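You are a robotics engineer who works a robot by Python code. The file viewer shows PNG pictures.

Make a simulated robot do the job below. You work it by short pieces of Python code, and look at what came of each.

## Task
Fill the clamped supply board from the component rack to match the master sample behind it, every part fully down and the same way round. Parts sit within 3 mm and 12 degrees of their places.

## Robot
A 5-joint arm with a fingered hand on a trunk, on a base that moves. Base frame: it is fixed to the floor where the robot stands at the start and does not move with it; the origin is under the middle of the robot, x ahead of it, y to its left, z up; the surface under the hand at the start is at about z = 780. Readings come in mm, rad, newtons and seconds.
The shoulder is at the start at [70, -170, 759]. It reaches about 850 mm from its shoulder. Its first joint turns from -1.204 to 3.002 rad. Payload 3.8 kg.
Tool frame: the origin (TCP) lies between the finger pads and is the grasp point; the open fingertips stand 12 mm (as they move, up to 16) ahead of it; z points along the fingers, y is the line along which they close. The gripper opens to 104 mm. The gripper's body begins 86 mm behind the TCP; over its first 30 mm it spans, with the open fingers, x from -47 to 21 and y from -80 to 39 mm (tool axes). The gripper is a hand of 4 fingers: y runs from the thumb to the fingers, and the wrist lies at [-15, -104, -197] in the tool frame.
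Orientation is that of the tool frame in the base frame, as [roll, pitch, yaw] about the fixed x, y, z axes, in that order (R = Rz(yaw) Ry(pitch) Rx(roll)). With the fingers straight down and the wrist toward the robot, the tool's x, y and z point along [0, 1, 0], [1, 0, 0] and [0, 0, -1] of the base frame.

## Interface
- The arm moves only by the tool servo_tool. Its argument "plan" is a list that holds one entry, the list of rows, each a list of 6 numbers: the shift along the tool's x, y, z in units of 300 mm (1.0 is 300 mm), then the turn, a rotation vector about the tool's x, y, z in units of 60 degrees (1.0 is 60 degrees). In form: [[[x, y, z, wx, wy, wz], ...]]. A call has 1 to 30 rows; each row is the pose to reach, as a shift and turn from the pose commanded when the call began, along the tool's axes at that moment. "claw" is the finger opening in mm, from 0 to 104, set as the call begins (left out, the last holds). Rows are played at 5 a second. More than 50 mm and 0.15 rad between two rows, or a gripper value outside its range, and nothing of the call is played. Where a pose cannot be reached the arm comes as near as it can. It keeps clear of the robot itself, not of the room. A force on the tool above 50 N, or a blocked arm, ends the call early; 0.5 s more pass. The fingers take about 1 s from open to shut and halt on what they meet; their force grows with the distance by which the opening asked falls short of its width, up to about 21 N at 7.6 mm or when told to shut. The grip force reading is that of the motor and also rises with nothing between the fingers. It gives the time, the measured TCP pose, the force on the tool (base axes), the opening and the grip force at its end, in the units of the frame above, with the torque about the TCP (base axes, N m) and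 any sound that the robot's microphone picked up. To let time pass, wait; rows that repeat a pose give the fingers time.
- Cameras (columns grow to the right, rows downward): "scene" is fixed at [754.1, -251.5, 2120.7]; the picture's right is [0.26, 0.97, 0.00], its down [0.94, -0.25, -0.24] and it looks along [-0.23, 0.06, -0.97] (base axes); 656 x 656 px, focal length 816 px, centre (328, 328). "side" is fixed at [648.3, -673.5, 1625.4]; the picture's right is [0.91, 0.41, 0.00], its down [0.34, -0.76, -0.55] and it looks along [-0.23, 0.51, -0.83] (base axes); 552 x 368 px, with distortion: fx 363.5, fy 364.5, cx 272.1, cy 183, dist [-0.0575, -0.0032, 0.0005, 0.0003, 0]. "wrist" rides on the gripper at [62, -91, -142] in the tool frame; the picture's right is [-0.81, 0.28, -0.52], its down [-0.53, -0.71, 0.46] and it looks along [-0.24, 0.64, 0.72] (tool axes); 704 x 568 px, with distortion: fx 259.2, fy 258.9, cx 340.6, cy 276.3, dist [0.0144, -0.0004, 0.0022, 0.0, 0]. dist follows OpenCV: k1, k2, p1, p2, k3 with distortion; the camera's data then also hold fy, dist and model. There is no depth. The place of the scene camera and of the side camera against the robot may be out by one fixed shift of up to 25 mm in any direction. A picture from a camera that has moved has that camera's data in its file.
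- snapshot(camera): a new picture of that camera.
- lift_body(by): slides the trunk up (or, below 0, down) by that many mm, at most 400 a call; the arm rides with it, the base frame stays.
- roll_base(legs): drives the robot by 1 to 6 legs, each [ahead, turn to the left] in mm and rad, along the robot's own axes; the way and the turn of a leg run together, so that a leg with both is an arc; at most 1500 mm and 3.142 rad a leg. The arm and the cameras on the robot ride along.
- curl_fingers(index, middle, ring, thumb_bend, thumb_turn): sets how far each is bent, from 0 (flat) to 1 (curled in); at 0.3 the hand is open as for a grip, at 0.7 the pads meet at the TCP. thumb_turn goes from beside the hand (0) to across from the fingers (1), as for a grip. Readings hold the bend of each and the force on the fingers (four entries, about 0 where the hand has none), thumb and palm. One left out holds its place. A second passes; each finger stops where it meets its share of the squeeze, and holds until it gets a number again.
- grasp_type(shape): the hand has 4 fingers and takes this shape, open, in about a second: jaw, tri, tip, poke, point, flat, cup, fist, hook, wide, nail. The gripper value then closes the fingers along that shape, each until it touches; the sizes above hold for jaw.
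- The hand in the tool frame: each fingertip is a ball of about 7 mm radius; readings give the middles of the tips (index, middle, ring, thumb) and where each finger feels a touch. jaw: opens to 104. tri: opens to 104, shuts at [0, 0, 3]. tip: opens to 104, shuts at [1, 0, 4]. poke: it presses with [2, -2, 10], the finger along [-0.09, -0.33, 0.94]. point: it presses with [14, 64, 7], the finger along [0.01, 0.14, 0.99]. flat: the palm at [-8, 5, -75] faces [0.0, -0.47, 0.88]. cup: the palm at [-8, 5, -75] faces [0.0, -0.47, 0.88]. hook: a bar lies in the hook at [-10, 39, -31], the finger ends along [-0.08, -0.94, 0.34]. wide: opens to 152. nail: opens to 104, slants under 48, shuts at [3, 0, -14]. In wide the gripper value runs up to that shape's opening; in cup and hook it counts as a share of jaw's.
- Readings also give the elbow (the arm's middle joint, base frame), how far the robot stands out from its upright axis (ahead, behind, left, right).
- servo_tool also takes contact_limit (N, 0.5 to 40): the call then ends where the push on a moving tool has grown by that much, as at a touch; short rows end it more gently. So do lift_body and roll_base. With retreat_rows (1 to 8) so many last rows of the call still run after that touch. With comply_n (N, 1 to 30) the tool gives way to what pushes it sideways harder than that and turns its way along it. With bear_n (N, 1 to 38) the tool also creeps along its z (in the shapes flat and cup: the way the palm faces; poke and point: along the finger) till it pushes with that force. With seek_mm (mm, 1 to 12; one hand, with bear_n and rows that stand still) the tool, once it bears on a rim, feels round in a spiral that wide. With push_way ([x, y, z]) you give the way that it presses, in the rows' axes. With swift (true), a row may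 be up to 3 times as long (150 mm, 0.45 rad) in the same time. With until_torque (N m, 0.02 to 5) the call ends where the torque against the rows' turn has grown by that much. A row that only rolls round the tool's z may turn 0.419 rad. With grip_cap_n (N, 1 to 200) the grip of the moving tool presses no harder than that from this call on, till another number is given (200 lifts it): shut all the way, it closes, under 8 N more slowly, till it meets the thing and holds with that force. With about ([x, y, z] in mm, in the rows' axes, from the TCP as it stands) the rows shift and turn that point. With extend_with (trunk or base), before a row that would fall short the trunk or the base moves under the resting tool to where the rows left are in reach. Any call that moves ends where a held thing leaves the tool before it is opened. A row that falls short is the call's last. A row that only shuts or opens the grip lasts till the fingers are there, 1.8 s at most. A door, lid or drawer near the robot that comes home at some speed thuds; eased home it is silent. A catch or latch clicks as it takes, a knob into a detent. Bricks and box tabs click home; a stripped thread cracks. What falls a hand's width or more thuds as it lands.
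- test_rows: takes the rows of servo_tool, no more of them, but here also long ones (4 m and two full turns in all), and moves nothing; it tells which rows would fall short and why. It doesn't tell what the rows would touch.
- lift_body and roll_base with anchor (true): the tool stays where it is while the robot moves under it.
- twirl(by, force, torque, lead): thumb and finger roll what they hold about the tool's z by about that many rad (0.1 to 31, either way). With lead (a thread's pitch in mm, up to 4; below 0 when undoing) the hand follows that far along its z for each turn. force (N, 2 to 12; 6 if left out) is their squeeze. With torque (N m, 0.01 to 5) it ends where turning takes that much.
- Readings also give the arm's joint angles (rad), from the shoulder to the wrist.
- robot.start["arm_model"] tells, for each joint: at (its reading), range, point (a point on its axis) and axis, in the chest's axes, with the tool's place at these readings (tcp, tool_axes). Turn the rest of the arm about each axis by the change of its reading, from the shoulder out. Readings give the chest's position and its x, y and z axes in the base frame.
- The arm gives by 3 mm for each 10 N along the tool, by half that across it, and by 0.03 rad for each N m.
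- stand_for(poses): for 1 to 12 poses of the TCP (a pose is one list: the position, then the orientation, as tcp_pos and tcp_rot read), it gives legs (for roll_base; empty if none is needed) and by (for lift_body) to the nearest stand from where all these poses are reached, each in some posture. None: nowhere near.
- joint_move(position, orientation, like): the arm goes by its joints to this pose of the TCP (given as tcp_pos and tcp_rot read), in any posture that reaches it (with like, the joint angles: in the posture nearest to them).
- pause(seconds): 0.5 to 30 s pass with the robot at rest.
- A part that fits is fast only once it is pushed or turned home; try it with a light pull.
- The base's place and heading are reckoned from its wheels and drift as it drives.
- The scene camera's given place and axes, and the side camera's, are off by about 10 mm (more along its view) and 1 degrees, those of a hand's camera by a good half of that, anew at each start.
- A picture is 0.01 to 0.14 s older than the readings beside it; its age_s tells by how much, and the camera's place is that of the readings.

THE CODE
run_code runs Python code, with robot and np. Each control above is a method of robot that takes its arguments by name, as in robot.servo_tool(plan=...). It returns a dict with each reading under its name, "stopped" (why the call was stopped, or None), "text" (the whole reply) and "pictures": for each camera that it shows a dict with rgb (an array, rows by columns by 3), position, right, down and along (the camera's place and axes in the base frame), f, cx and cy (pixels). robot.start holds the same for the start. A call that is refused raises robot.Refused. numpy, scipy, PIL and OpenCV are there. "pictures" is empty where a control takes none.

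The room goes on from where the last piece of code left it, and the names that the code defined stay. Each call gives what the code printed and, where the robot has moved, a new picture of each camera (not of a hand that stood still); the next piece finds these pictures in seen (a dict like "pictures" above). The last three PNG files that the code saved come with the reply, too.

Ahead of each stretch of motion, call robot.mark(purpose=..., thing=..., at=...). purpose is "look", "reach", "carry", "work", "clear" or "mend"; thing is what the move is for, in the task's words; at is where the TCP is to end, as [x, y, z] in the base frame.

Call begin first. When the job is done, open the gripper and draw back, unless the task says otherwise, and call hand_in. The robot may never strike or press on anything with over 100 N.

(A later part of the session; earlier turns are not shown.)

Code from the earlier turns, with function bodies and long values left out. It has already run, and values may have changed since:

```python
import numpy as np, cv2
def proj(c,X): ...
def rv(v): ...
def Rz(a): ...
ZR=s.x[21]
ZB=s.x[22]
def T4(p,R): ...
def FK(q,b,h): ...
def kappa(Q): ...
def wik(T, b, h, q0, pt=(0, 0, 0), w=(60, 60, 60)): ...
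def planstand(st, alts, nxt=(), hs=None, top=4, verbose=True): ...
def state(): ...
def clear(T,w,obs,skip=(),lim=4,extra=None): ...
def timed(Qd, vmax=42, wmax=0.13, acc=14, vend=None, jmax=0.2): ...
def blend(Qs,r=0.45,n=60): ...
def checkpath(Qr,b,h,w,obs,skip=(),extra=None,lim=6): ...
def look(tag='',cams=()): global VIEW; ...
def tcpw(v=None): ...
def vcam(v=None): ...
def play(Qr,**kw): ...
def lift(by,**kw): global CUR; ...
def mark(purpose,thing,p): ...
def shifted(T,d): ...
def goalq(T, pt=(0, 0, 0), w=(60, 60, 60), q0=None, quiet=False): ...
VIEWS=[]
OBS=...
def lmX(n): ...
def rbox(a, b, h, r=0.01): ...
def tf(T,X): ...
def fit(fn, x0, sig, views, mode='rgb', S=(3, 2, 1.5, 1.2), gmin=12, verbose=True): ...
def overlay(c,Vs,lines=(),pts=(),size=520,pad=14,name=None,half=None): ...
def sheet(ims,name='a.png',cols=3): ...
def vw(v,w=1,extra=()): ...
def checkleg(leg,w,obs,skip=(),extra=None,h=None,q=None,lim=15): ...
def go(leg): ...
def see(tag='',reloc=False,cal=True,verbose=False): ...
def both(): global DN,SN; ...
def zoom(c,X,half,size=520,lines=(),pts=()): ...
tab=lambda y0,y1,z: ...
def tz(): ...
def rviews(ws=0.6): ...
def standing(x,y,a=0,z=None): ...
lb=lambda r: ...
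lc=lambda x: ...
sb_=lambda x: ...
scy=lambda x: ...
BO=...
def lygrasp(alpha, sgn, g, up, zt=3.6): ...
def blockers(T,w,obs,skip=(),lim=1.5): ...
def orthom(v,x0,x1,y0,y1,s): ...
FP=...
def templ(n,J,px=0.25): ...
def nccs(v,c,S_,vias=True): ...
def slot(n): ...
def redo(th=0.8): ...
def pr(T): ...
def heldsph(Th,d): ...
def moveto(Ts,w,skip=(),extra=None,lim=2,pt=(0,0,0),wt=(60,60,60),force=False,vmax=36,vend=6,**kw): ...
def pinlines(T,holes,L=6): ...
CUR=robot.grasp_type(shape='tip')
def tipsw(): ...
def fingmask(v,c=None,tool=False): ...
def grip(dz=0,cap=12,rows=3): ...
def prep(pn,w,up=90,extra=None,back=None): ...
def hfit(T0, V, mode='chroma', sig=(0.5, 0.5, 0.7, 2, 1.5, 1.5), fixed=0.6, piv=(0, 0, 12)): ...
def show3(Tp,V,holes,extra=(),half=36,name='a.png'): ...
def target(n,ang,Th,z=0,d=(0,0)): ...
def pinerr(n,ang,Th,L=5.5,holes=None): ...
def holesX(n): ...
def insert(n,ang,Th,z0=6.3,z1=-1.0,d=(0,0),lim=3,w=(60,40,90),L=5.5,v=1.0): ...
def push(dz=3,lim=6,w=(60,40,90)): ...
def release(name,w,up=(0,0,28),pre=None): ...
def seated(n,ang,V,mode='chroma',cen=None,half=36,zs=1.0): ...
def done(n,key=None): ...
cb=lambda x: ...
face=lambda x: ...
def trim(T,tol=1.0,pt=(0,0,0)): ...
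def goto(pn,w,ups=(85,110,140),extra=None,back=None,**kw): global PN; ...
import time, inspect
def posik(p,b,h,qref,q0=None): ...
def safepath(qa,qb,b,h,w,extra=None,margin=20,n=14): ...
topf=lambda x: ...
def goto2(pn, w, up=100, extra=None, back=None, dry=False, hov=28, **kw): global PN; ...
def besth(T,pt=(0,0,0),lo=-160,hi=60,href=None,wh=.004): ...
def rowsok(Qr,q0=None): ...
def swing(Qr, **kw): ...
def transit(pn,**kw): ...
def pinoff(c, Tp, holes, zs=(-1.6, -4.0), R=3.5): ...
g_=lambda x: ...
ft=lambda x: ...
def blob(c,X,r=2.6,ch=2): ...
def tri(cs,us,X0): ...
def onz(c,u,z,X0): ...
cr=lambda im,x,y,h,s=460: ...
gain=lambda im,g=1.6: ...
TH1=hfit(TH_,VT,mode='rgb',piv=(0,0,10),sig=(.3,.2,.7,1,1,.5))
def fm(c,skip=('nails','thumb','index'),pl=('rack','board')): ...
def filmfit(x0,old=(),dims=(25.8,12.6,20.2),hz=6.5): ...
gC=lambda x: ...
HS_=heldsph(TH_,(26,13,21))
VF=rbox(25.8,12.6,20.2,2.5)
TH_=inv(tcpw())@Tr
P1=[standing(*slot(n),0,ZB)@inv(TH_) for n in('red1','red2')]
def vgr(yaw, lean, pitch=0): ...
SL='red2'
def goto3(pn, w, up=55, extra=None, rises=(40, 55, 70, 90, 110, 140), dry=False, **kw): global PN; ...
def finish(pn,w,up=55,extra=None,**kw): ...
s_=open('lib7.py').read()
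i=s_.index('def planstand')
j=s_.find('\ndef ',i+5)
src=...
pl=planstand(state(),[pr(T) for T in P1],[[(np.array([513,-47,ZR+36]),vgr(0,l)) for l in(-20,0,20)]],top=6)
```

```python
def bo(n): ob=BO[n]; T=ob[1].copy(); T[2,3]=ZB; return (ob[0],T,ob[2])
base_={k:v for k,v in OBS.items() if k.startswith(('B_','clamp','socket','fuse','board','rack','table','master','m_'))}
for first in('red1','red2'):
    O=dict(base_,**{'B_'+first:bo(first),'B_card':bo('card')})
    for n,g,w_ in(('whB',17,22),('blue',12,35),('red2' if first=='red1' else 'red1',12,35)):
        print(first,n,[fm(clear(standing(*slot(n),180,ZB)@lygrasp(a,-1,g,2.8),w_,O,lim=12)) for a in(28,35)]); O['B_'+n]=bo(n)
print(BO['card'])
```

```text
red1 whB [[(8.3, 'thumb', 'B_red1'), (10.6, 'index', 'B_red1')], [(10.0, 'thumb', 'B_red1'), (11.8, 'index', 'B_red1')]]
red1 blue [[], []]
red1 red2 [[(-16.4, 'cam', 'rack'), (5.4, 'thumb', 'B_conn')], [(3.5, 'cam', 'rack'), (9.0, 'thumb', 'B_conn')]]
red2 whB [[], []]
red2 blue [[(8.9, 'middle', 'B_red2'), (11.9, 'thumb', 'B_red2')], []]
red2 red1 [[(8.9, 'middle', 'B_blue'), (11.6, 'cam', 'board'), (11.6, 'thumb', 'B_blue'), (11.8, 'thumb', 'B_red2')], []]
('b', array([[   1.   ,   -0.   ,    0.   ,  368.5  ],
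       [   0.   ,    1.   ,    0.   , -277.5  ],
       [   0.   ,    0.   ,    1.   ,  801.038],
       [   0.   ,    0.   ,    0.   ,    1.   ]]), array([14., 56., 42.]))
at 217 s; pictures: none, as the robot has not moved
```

```python
SL='red2'; mark('carry','red film capacitor',P1[1][:3,3])
goto3(pl[0],24,up=45,extra=HS_)
TH1=hfit(TH_,VF); show3(tcpw()@TH1,VF,FP[SL][0],half=36)
```

```text
rise 40 drive ({}, (102, 'capD'), -151) hand after drive [ 444. -472.  880.]
t=218.3 stop=None tcp [428.2 -37.1 876.5] F [-0.2, 0.2, -0.1] w 23.8 g 12.2 h 1368.2 q [ 0.08  0.75  1.16 -1.88  1.22] []
t=220.3 stop=None tcp [ 445.4 -452.7  877.3] F [0.7, 0.0, 0.2] w 22.3 g 11.8 h 1367.9 q [ 0.07  0.74  1.16 -1.89  1.22] []
base [-177.  -389.5] 62.52
relocate score 10.9/14 shift [-1.75 13.  ] deg 1.0
view 75 33 holes; tcp [ 447.17 -465.    877.48]
rows 17 ({}, (107, 'B_term')) min sv 0.35
t=224.3 stop=None tcp [ 453.2 -268.7  859. ] F [0.4, 0.1, 0.5] w 22.3 g 11.8 h 1367.1 q [-0.41  0.82  1.33  0.02  2.08] []
view 76 41 holes; tcp [ 453.04 -267.59  860.14]
stand [-177. -394.] 61.4 planned [-178. -393.] 60.5
residual [-0.2  0.7  0.7] trunk 20.0 -> 0.0
t=225.3 stop=None tcp [ 453.9 -266.4  879.1] F [-0.3, -0.5, -0.4] w 22.3 g 11.8 h 1387.5 q [-0.41  0.83  1.33  0.01  2.09] []
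view 77 45 holes; tcp [ 453.44 -267.23  879.87]
fit [-0.05  0.43  1.28  0.16  0.26  0.41] +- [0.21 0.17 0.28 0.74 0.73 0.51] n 92 med 0.14
at 225 s; pictures: scene, wrist, side, a.png
```

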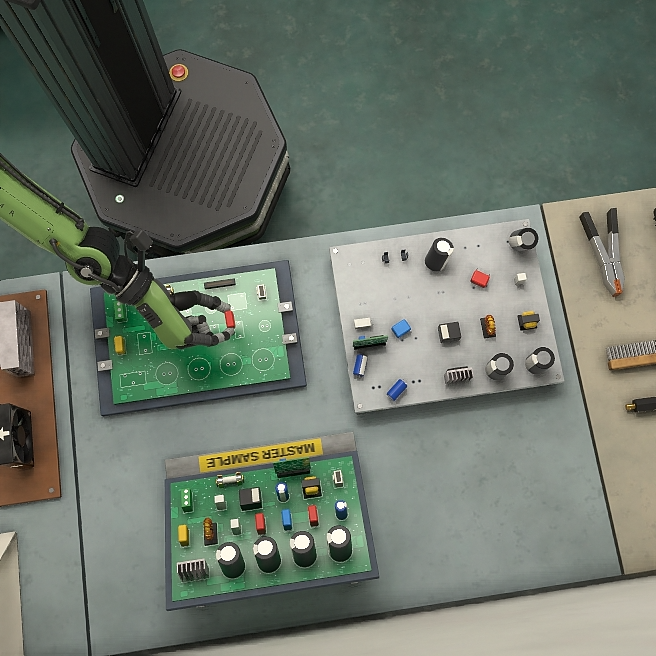

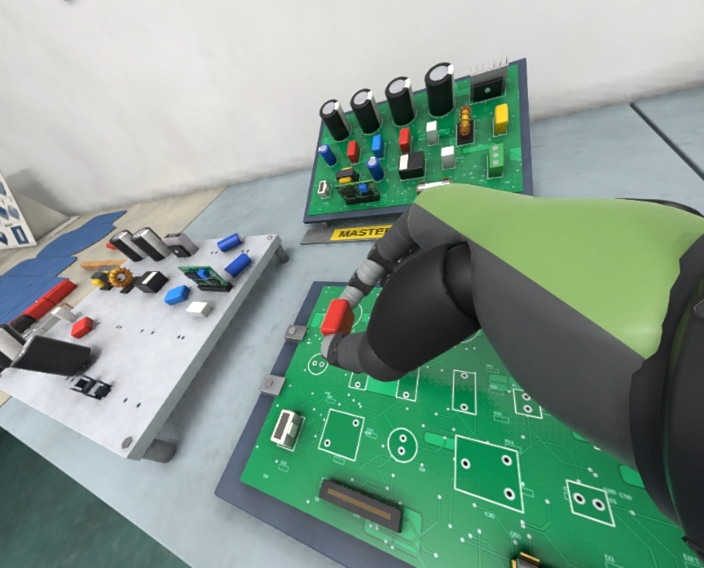

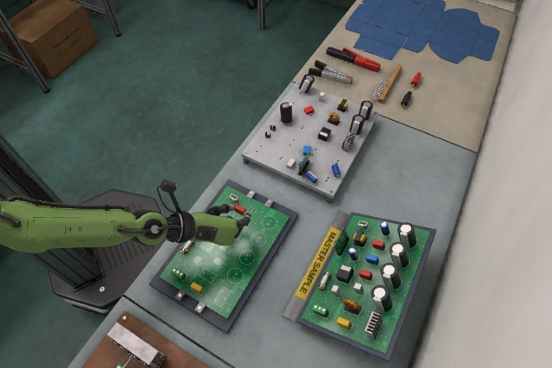

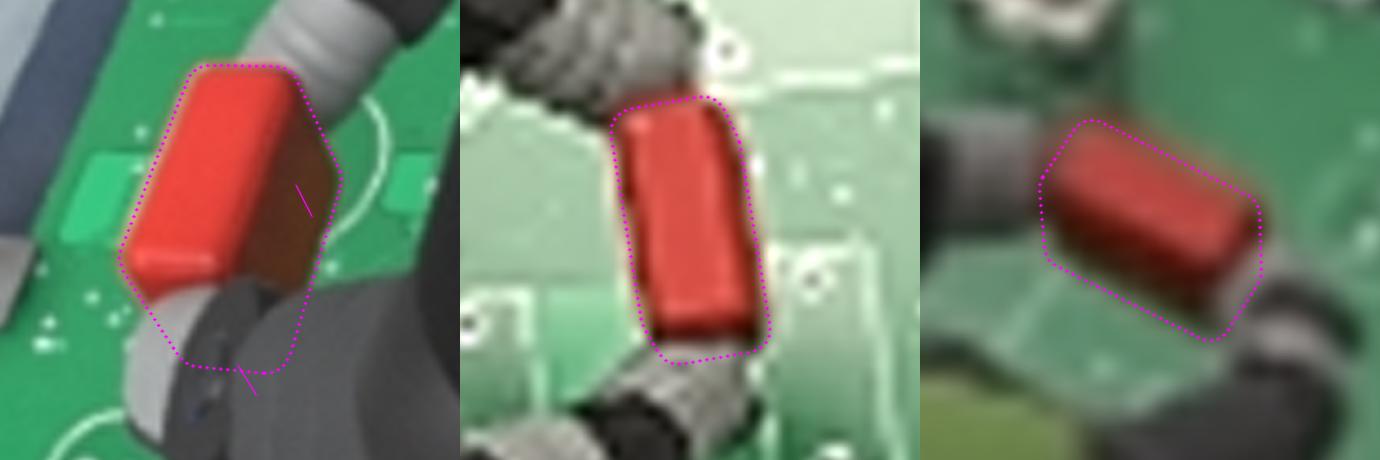

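```python
trim.__defaults__=(1.5,(0,0,0))
TH_=TH_@T4([0,.2,.6],np.eye(3)); PP=tf(TH_,[0,0,-5.5])[0]
moveto([target(SL,0,TH_,30),target(SL,0,TH_,9)],24,extra=HS_,pt=PP,vend=3,vmax=26,skip=('board',))
see('redA over'); TH1=hfit(TH_,VF); pinerr(SL,0,TH1); pinerr(SL,0,TH_)
show3(tcpw()@TH1,VF,FP[SL][0],extra=np.array([lmX(f'b_{SL}_0'),lmX(f'b_{SL}_1')]),half=36)
```

```text
ori err [-0.   0.1  0.1] near {}
t=227.3 stop=None tcp [ 451.6 -261.1  822.3] F [-0.4, 0.4, 0.1] w 22.3 g 12.0 h 1387.5 q [-0.24  0.65  1.04  0.17  1.88] []
view 78 33 holes; tcp [ 451.85 -261.36  822.89]
fit [-0.34 -0.02  1.09 -0.07  1.02  0.55] +- [0.24 0.19 0.3  1.02 0.94 0.62] n 83 med 0.11
pin tips vs holes [[-0.31, -0.43, 4.32], [-0.31, -0.64, 4.8]] tilt/yaw [-0.   1.2  0.5]
pin tips vs holes [[0.34, -0.5, 3.43], [0.34, -0.49, 3.51]] tilt/yaw [ 0.1  0.2 -0. ]
at 227 s; pictures: scene, wrist, side, a.png
```

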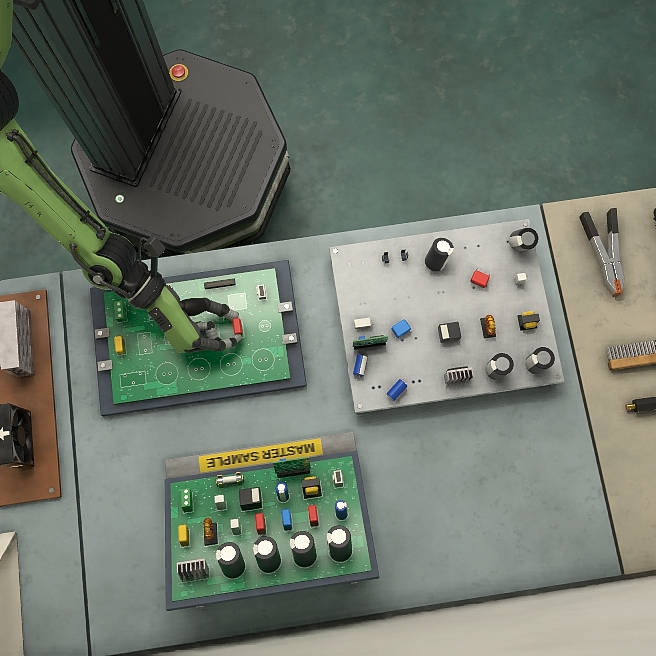

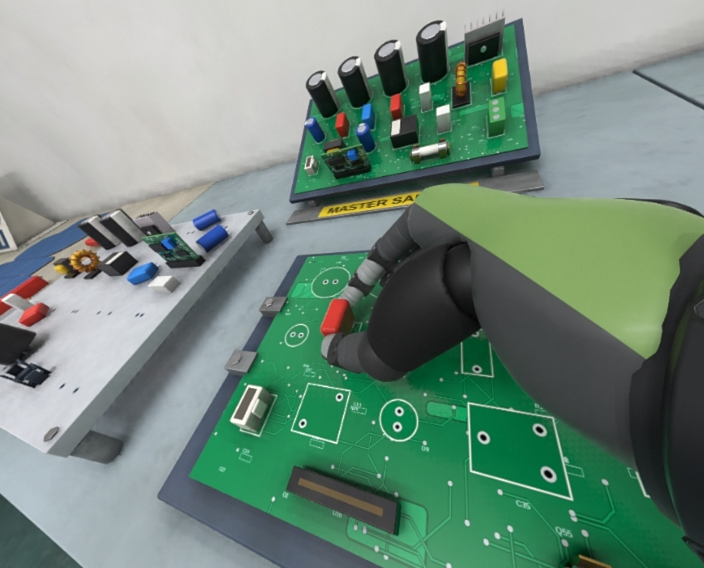

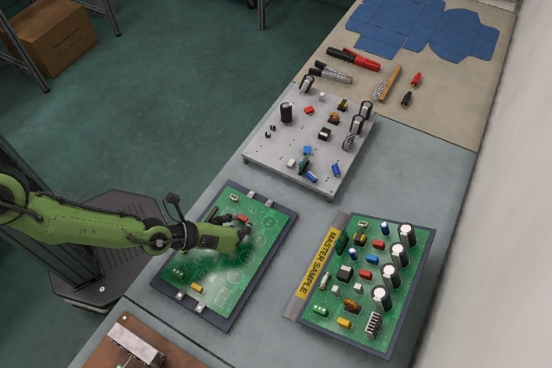

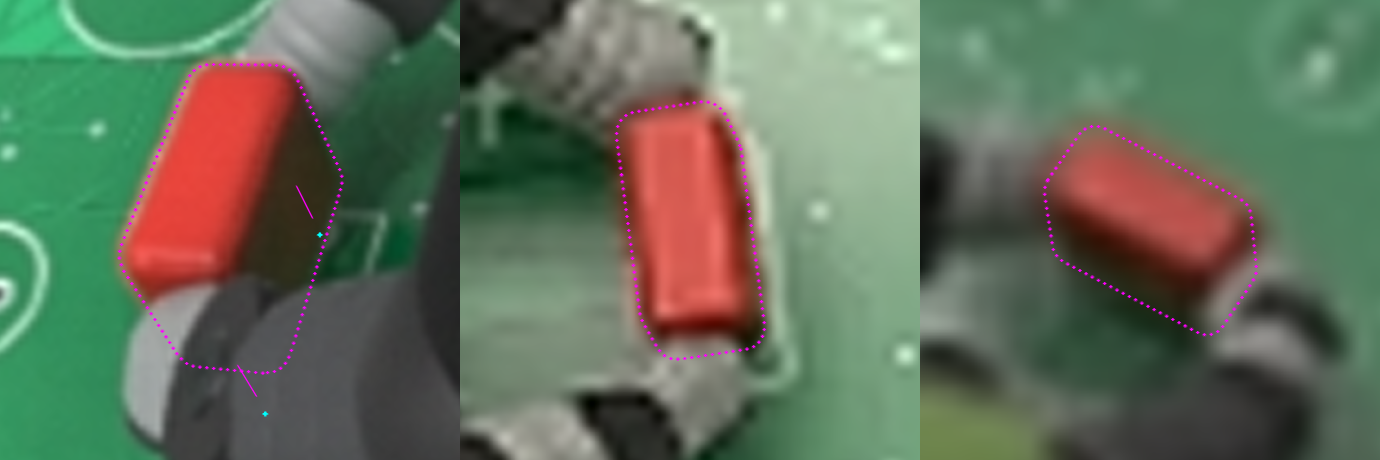

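```python
mark('work','red film capacitor',target(SL,0,TH_,0)[:3,3])
insert(SL,0,TH_,z0=6.5,d=(0.15,0),z1=-2.5,lim=4); see('redA in'); pinerr(SL,0,TH_,L=0); tipsw()
sheet([overlay(vcam(),[tf(standing(*slot(SL),0,ZB+.15),VF)],half=36,size=460)])
```

```text
t=230.5 stop=stopped in row 13: the force on the tool changed by as much as was asked; the commanded pose now lies on the row's line, as far along as the tool got tcp [ 451.2 -262.   813.2] F [-0.3, -0.3, 1.8] w 22.5 g 11.4 h 1387.1 q [-0.22  0.62  0.99  0.21  1.85] [('stopped in row 13', "the force on the tool changed by as much as was asked; the commanded pose now lies on the row's line, as far along as the tool got")]
  ff [11.1, 0.1, 0.1, 0.0, 10.9, 0.0] tips [1.2, 17.7, 4.1] [1.5, -17.9, 3.8] touch [[1.5, 14.0, 4.2], None, None, [1.4, -13.0, 3.5]] meanF None
view 79 33 holes; tcp [ 451.01 -260.96  813.66]
pin tips vs holes [[-0.33, -0.14, -0.17], [-0.33, -0.11, -0.32]] tilt/yaw [-0.  -0.4 -0.1]
tips [[468.7, -256.9, 11.6], [433.1, -257.2, 12.0]]
at 230 s; pictures: scene, wrist, side, a.png
```

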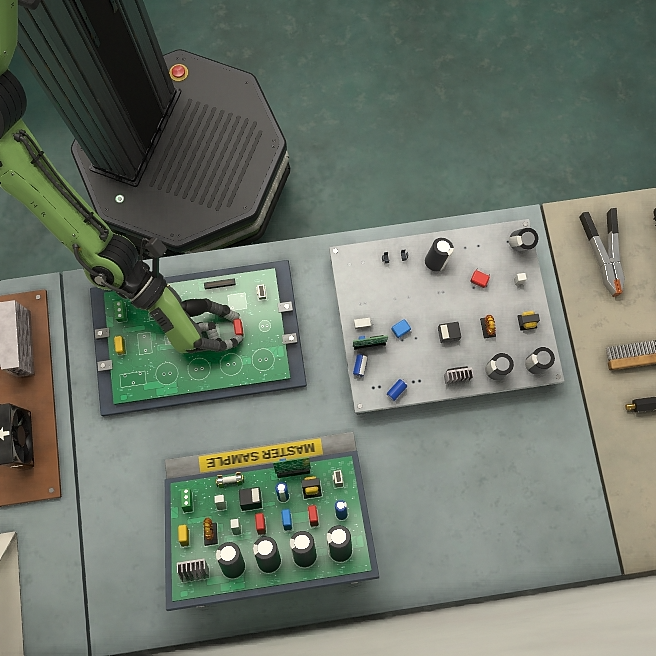

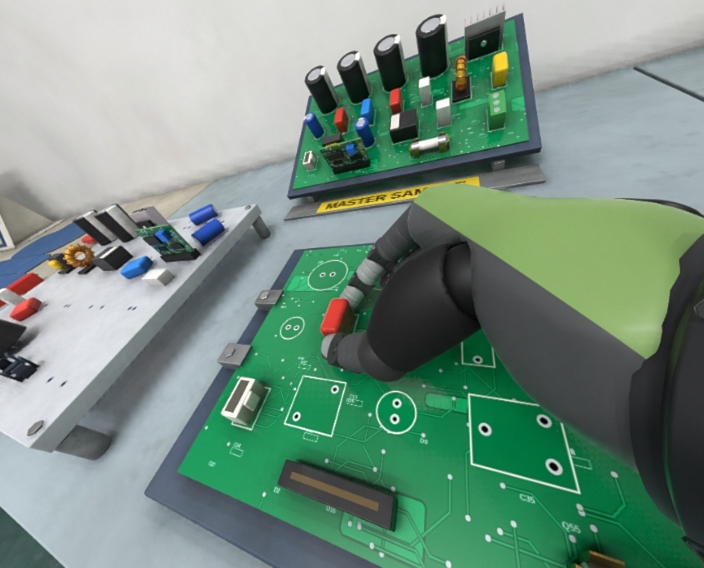

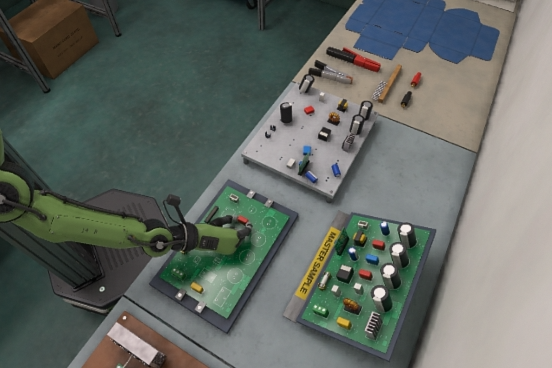

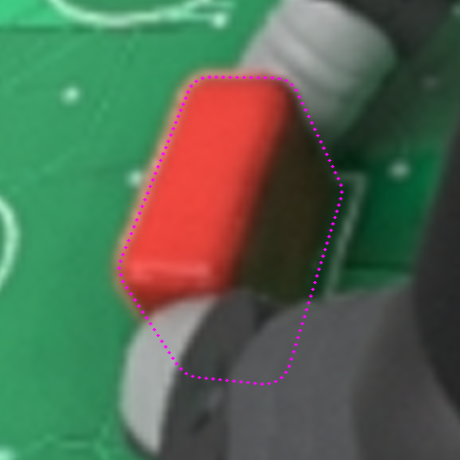

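```python
release('red film capacitor',34,up=(0,0,40),pre=0.8); done(SL); seated(SL,0,rbox(26,12.8,20.7,2.5),mode='rgb',half=36)
def cropat(v,X,half,size=460): return overlay(vcam(v),[],lines=[np.array([X,np.array(X)+1e-3])],half=half,size=size)
Xc=[513,-47,ZR+20]; ims=[]
for i in(0,3,4,43,44,46,63,65,72):
    u=proj(vcam(VIEWS[i]),Xc)[0]; d=np.linalg.norm(vcam(VIEWS[i])['position']-Xc); ims.append(cropat(VIEWS[i],Xc,int(259*42/d*1.2)))
sheet(ims,'b.png')
```

```text
t=232.6 stop=None tcp [ 450.3 -261.5  853.8] F [-0.2, -0.4, 0.2] w 33.8 g 0.0 h 1387.1 q [-0.33  0.73  1.22  0.08  1.98] []
view 80 39 holes; tcp [ 451.61 -261.27  854.54]
fit [-0.05 -0.38  0.24 -2.21 -0.41  0.7 ] +- [0.42 0.32 0.34 1.5  1.69 1.08] n 50 med 0.09
at 233 s; pictures: scene, wrist, side, a.png, b.png
```

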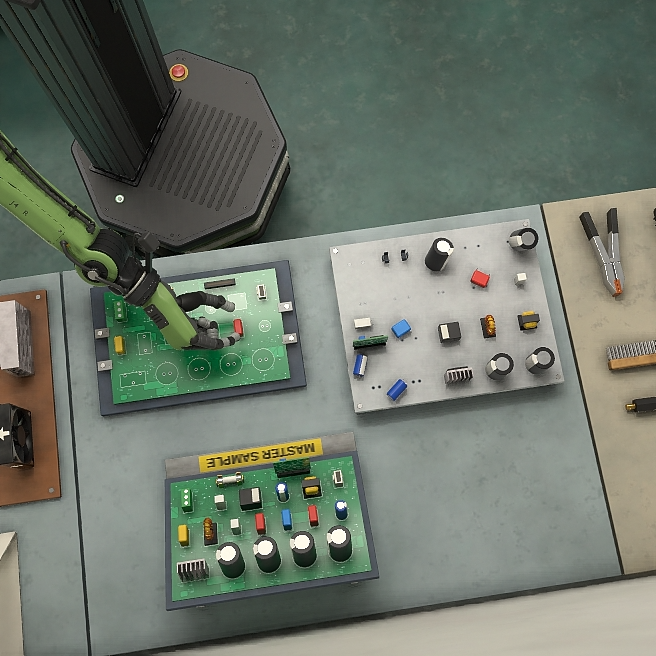

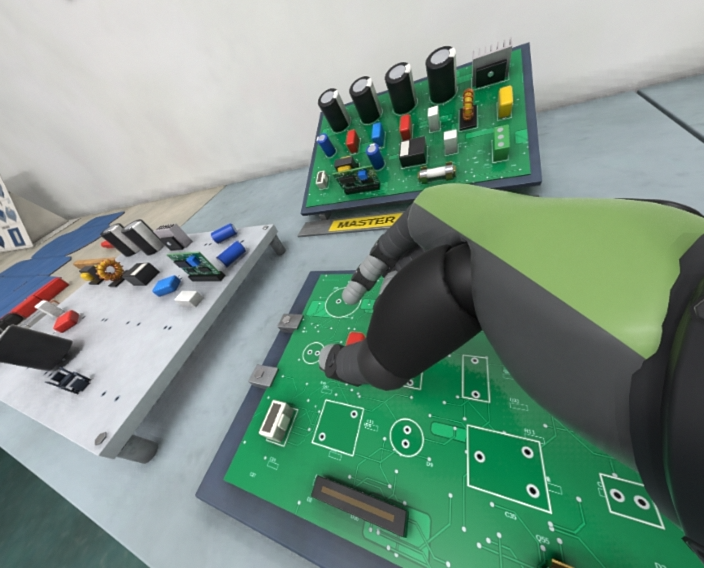

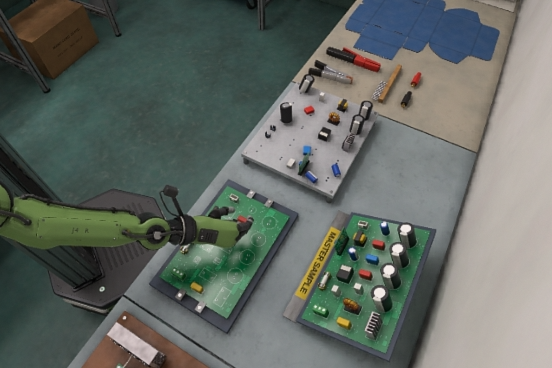

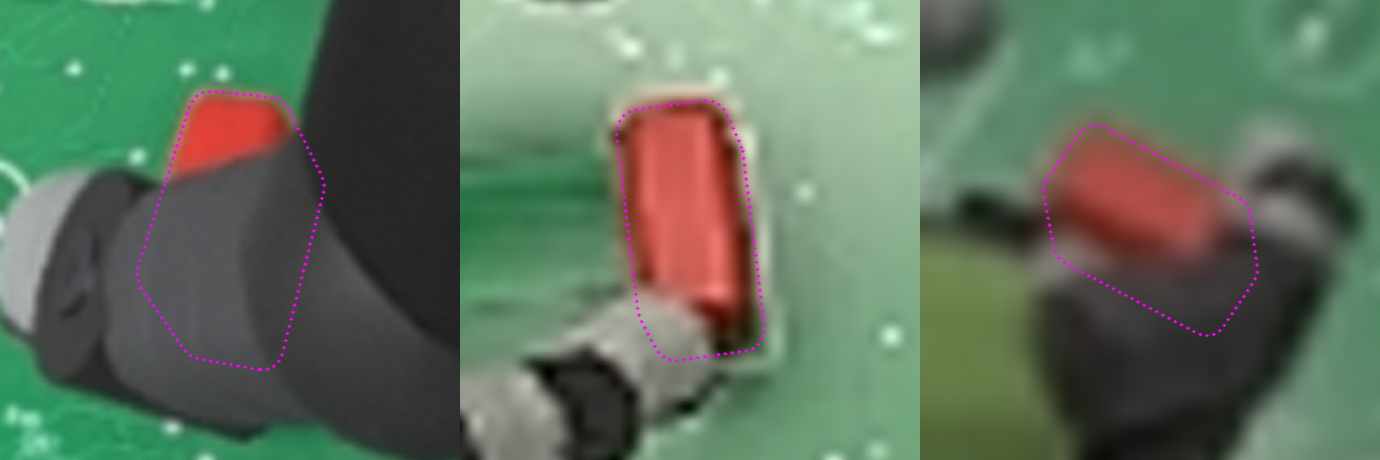

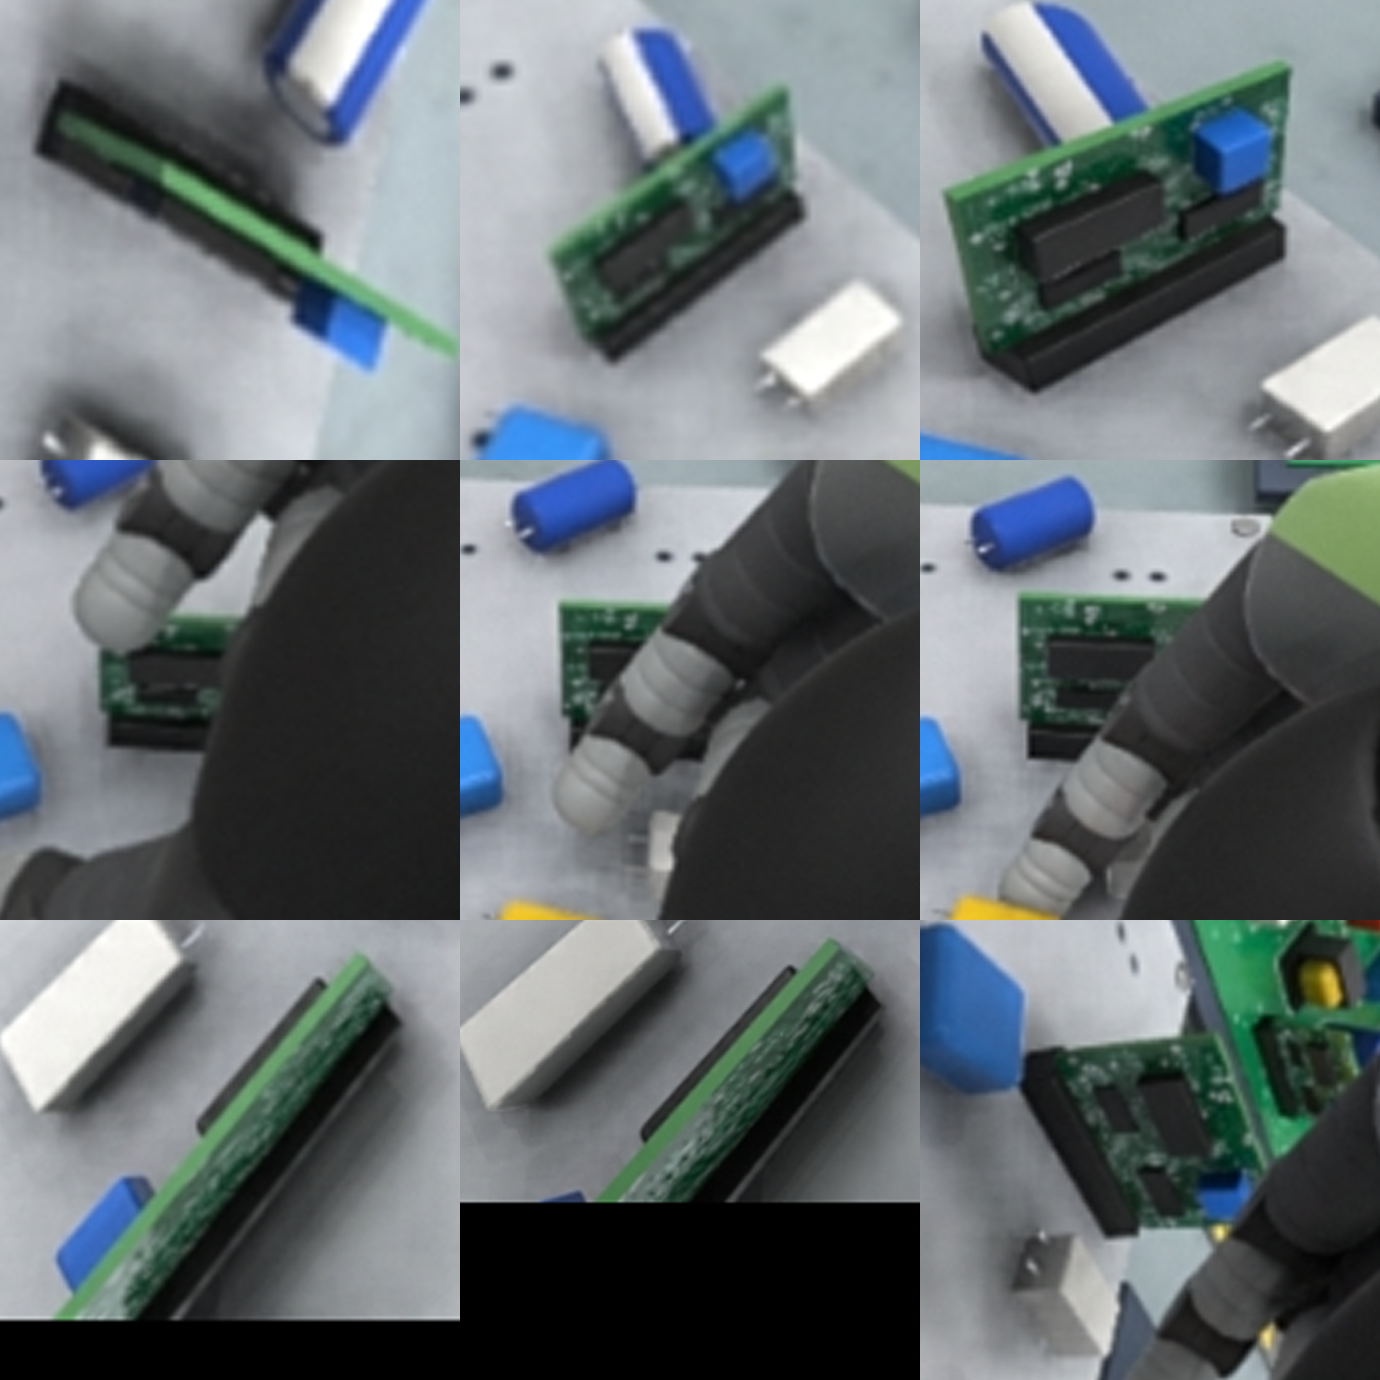

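```python
IDX=(0,3,4,43,44,46,63,65,72)
def uncrop(k,x,y):
    v=VIEWS[IDX[k]]; c=vcam(v); u=proj(c,Xc)[0]; hf=int(259*42/np.linalg.norm(c['position']-Xc)*1.2); s=460/(2*hf)
    return c,u+(np.array([x-460*(k%3),y-460*(k//3)])-230)/s
def T3(*a):
    z=[uncrop(*p) for p in a]; X=tri([c for c,u in z],[u for c,u in z],np.array(Xc,float)); return (X-[0,0,ZR]).round(1),[np.abs(proj(c,X)[0]-u).max().round(1) for c,u in z]
print('top +Y front',T3((0,163,183),(2,949,195),(6,358,955),(7,829,939),(5,1019,600)))
print('top +Y back',T3((0,168,166),(2,945,188),(6,370,967),(7,842,951),(5,1019,593)))
print('top -Y front',T3((2,1291,70),(1,790,94)))
print('sock front bot +Y',T3((2,1035,390),(1,612,362),(5,1030,757),(0,38,152),(8,1022,1080)))
print('sock front top -Y',T3((2,1285,228),(1,804,203),(8,1138,1232)))
print('card low +Y back',T3((6,390,992),(7,874,975),(2,975,348)))
Xs=[369,-277.5,ZB+6]; ims=[cropat(VIEWS[i],Xs,int(259*40/np.linalg.norm(vcam(VIEWS[i])['position']-Xs)*1.25)) for i in(11,12,77,78,79,80)]; sheet(ims,'b.png')
```

```text
top +Y front (array([512.7, -19. ,  42.9]), [np.float64(1.0), np.float64(1.1), np.float64(0.4), np.float64(0.3), np.float64(1.1)])
top +Y back (array([514.7, -19. ,  42.3]), [np.float64(1.3), np.float64(1.1), np.float64(0.8), np.float64(1.0), np.float64(0.1)])
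top -Y front (array([511.3, -73.8,  43.4]), [np.float64(0.2), np.float64(0.4)])
sock front bot +Y (array([510.1, -21.4,   1.2]), [np.float64(0.4), np.float64(0.1), np.float64(0.4), np.float64(0.0), np.float64(1.0)])
sock front top -Y (array([509.5, -71.4,   9.2]), [np.float64(0.2), np.float64(0.8), np.float64(0.8)])
card low +Y back (array([515.6, -19. ,   8.6]), [np.float64(0.9), np.float64(0.4), np.float64(1.1)])
at 233 s; pictures: b.png
```

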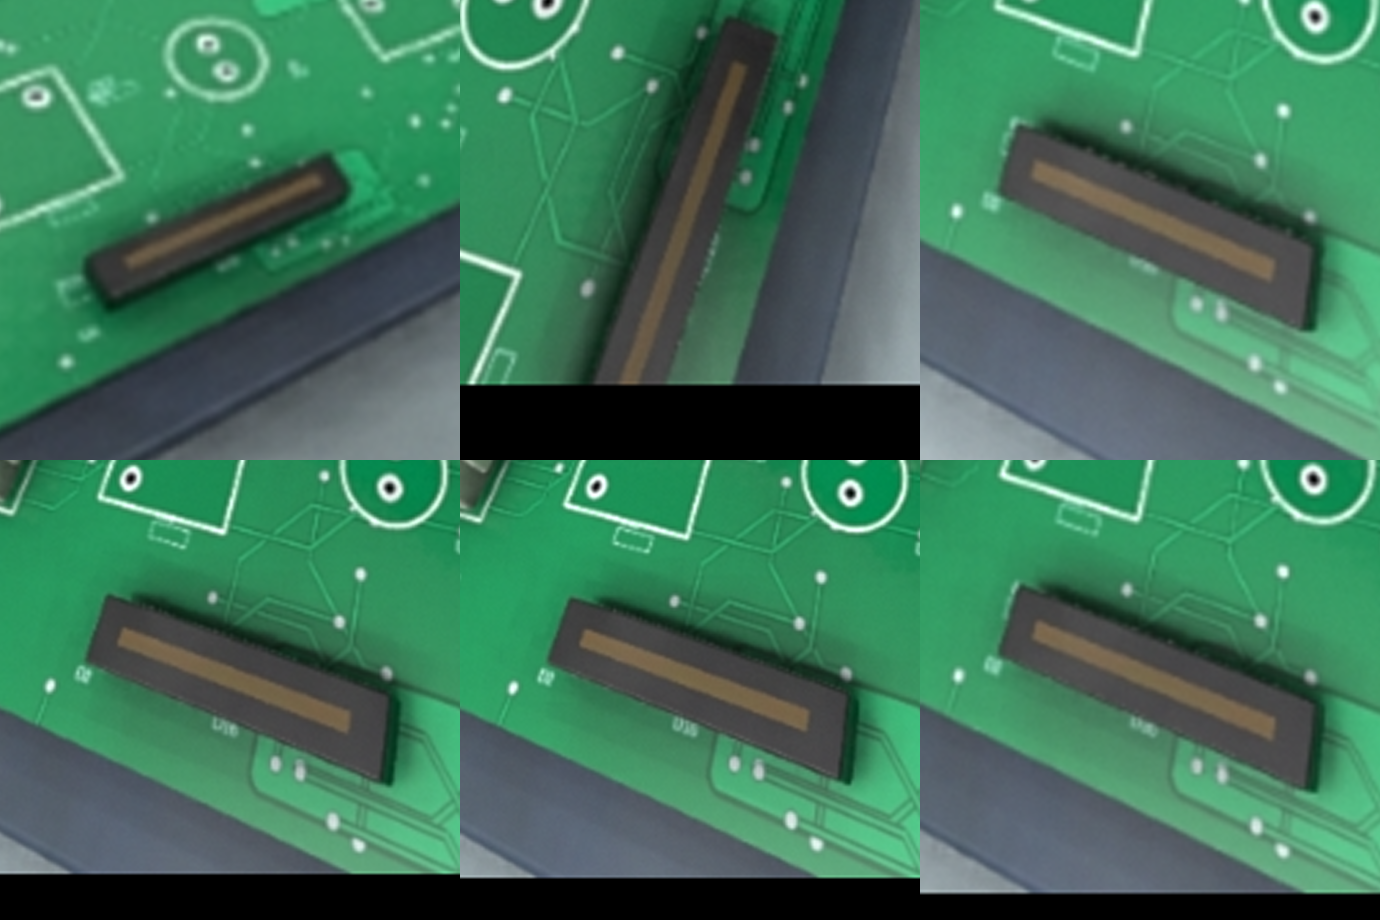

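```python
rectf=lambda x:[tf(T4([x[0],x[1],ZB+x[2]],Rz(np.radians(x[3]))),np.array([[a*x[4]/2,b*x[5]/2,0] for a in(-1,1) for b in(-1,1)]))]
vs_=[vw(VIEWS[i]) for i in(11,12,77,78,79,80,76,23)]
xs=fit(rectf,[369,-277.5,9,0.3,2.6,40],[2,2,2,1,.5,2],vs_,mode='rgb',S=(3,2,1.5,1.2),gmin=6)
boxf=lambda x:[tf(T4([x[0],x[1],ZB],Rz(np.radians(x[3]))),rbox(x[4],x[5],x[2],.2))]
xb=fit(boxf,[xs[0],xs[1],9,0.3,10,50],[2,2,2,1,1,2],vs_,mode='rgb')
cardf=lambda x:[tf(T4([x[0],x[1],ZR+9],rv(np.radians([x[6],x[7],0]))@Rz(np.radians(x[3]))),rbox(x[4],x[5],x[2],.1))]
vr=[vw(VIEWS[i]) for i in(0,3,4,44,46,63,64,65,72,73)]
xk=fit(cardf,[513.7,-46.5,33.5,0,2.2,55,0,0],[2,2,2,1,.4,2,1,2],vr,mode='rgb')
sheet([overlay(vcam(VIEWS[i]),rectf(xs)+boxf(xb),size=460) for i in(11,12,79)]+[overlay(vcam(VIEWS[i]),cardf(xk),size=460) for i in(0,4,72)],'b.png')
```

```text
fit [ 367.32 -277.27    8.74    0.22    3.79   41.14] +- [0.01 0.09 0.05 0.03 0.01 0.18] n 902 med 0.09
fit [ 367.14 -277.38    8.87    0.14    9.03   51.8 ] +- [0.01 0.02 0.05 0.04 0.03 0.04] n 815 med 0.19
fit [514.73 -46.84  33.68   0.26   2.1   56.07  -0.07  -2.19] +- [0.02 0.04 0.05 0.03 0.04 0.07 0.07 0.05] n 1130 med 0.16
at 233 s; pictures: b.png
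```

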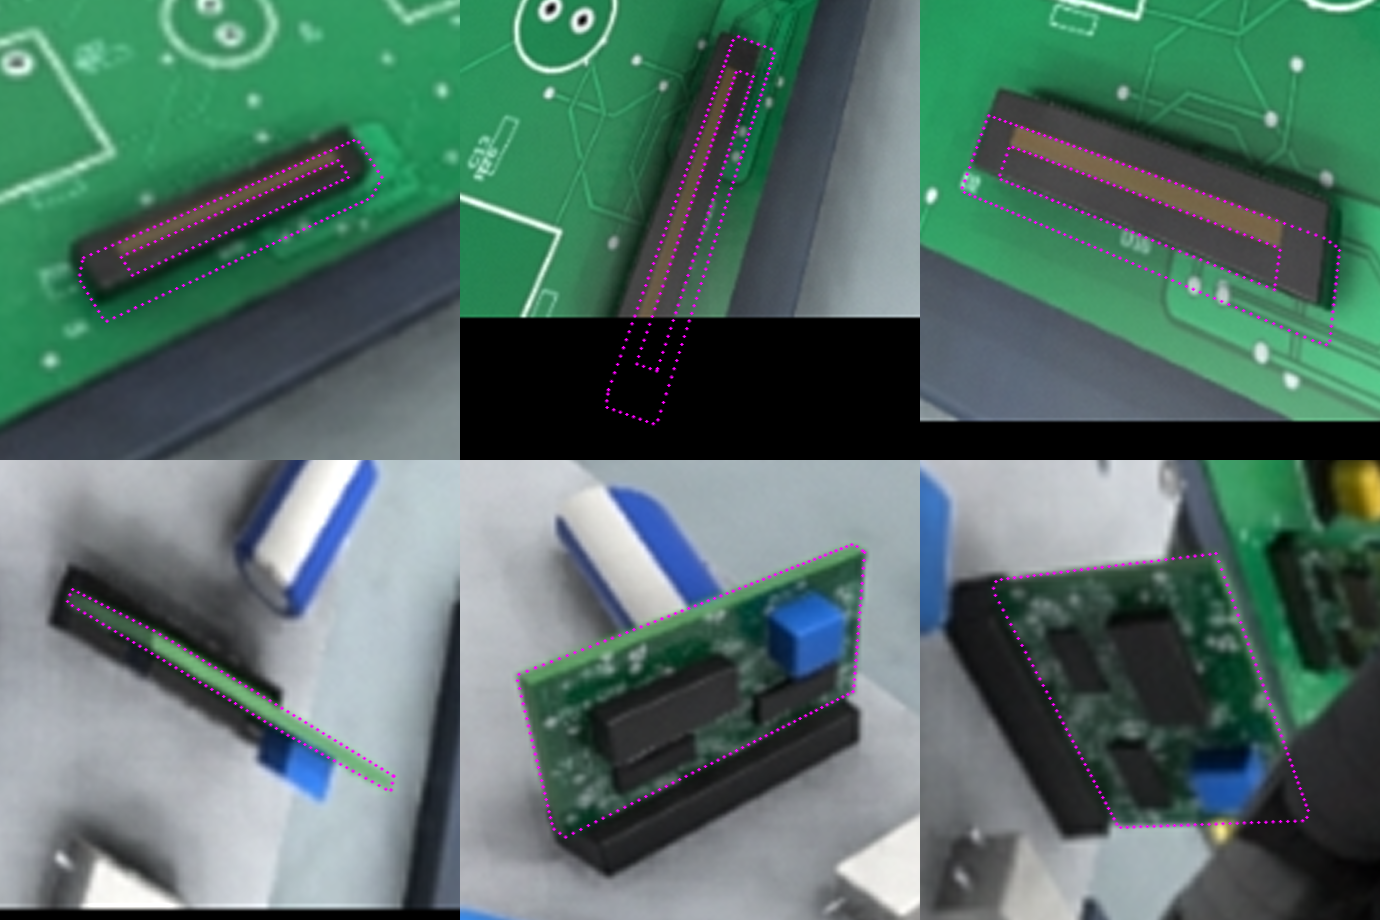

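```python
xs=fit(rectf,[370.6,-277.3,9,0.3,2.6,40],[2,2,2,1,.5,2],vs_,mode='rgb',S=(2,1.5,1.2),gmin=6)
xb=fit(boxf,[xs[0],xs[1],9,0.3,10,51],[2,2,2,1,1,2],vs_,mode='rgb')
# front face of the card, squared up
def facepic(v,T,W=64,H=44,s=9):
    yy,zz=np.meshgrid(np.linspace(W/2,-W/2,W*s),np.linspace(H-8,-8,H*s)); u=proj(vcam(v),tf(T,np.c_[np.full(yy.size,-1.05),yy.ravel(),zz.ravel()])).reshape(*yy.shape,2).astype(np.float32)
    return cv2.remap(v['c']['rgb'],u[...,0],u[...,1],cv2.INTER_CUBIC)
Tk=T4([xk[0],xk[1],ZR+9],rv(np.radians([xk[6],xk[7],0]))@Rz(np.radians(xk[3])))
sheet([overlay(vcam(VIEWS[i]),rectf(xs)+boxf(xb),size=460) for i in(11,12,79)],'a.png'); sheet([np.clip(facepic(VIEWS[i],Tk)*1.5,0,255).astype(np.uint8) for i in(4,72)],'b.png')
```

```text
fit [ 370.45 -277.36    9.16    0.2     2.46   40.89] +- [0.01 0.03 0.03 0.02 0.01 0.05] n 921 med 0.05
fit [ 370.24 -277.33    8.71    0.12    9.62   51.85] +- [0.01 0.02 0.03 0.03 0.01 0.03] n 1273 med 0.15
at 233 s; pictures: a.png, b.png
```

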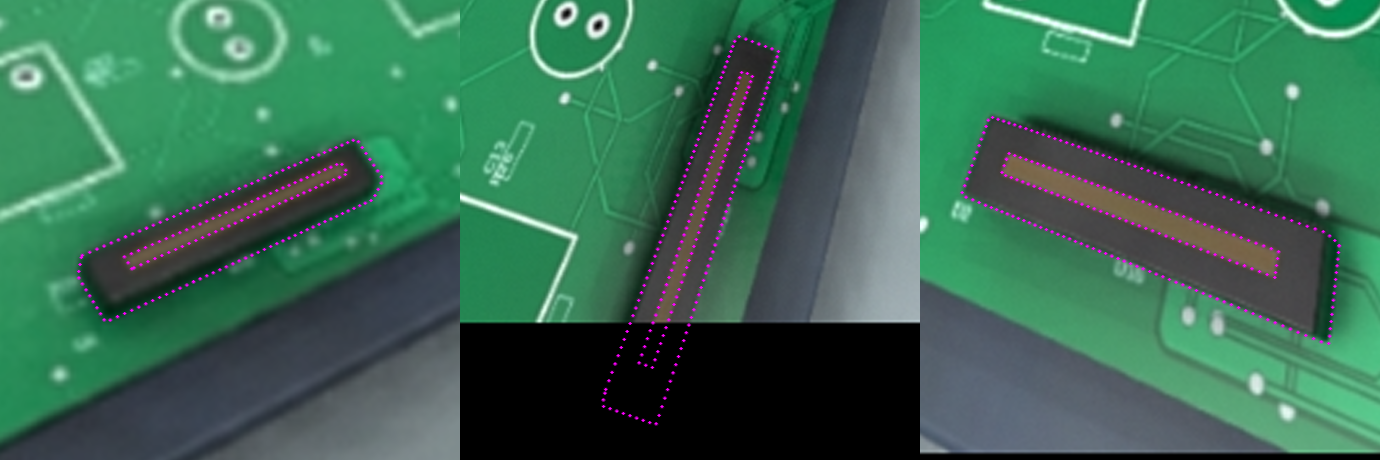

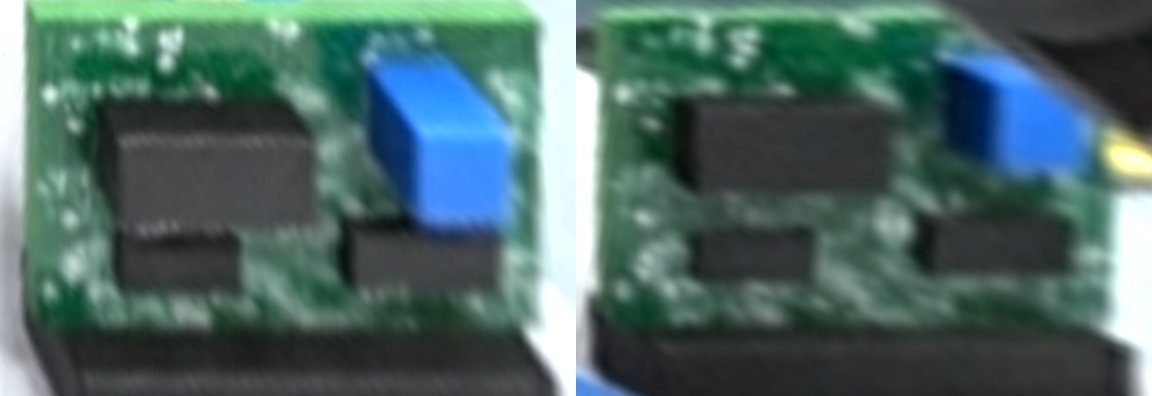

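```python
import re
for f in ['lib1.py','lib2.py','lib3.py','lib4.py','lib5.py']:
    s_=open(f).read()
    for n in('handsph','clear','fingmask','fing','tipsw','sdist','checkleg','armclear','go'):
        for m in re.finditer(r'^def '+n+r'\(',s_,re.M):
            j=s_.find('\ndef ',m.start()+5); print('#',f); print(s_[m.start():j])
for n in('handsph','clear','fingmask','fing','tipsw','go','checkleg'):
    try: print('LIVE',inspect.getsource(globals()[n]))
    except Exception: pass
```

```text
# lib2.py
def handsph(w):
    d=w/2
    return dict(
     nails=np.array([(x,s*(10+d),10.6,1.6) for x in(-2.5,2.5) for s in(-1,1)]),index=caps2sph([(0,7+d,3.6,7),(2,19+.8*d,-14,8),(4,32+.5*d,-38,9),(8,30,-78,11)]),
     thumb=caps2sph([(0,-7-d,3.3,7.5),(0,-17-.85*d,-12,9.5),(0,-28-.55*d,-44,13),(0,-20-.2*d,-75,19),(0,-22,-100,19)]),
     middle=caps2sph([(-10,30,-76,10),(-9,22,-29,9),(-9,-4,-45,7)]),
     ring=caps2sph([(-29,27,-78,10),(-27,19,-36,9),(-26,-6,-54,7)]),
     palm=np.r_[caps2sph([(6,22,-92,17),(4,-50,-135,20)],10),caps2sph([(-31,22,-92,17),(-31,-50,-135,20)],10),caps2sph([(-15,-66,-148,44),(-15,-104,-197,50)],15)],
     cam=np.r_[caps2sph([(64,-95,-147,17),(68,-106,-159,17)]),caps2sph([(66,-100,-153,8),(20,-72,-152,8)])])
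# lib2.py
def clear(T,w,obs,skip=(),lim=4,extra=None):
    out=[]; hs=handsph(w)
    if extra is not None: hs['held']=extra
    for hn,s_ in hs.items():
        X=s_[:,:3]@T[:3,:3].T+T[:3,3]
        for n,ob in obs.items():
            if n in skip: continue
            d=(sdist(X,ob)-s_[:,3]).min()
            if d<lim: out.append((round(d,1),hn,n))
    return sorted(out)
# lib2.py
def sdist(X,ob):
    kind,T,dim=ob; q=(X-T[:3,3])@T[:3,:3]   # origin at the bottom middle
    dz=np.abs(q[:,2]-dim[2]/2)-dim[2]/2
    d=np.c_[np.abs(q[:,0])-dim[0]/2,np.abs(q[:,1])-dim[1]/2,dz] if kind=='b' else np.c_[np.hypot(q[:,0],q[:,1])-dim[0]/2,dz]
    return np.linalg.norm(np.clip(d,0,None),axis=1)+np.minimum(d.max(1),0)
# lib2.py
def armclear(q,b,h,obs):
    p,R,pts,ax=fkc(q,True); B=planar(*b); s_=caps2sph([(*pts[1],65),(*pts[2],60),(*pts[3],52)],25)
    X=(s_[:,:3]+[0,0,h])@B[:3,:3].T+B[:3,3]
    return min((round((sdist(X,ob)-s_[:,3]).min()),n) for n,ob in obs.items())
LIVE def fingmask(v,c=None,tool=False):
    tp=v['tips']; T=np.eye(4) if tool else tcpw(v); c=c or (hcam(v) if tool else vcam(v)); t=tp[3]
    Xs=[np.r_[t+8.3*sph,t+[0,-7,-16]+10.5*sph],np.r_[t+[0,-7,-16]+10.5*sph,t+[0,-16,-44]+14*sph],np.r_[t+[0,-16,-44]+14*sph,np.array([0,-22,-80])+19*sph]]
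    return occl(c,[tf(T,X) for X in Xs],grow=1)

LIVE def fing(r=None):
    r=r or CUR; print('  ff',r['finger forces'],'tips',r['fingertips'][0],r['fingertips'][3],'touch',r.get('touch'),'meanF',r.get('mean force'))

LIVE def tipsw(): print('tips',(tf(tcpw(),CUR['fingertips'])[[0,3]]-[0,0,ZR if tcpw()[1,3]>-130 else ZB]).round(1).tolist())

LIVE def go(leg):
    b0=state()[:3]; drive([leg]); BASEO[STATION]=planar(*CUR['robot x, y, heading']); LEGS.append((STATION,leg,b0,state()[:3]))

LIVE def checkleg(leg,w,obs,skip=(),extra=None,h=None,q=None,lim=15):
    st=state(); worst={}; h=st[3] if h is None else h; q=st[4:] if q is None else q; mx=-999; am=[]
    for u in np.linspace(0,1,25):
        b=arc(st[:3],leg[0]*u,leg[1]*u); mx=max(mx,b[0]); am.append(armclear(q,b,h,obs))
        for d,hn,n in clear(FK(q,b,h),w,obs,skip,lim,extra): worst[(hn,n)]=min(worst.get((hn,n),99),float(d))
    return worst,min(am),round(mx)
at 233 s; pictures: none, as the robot has not moved
```

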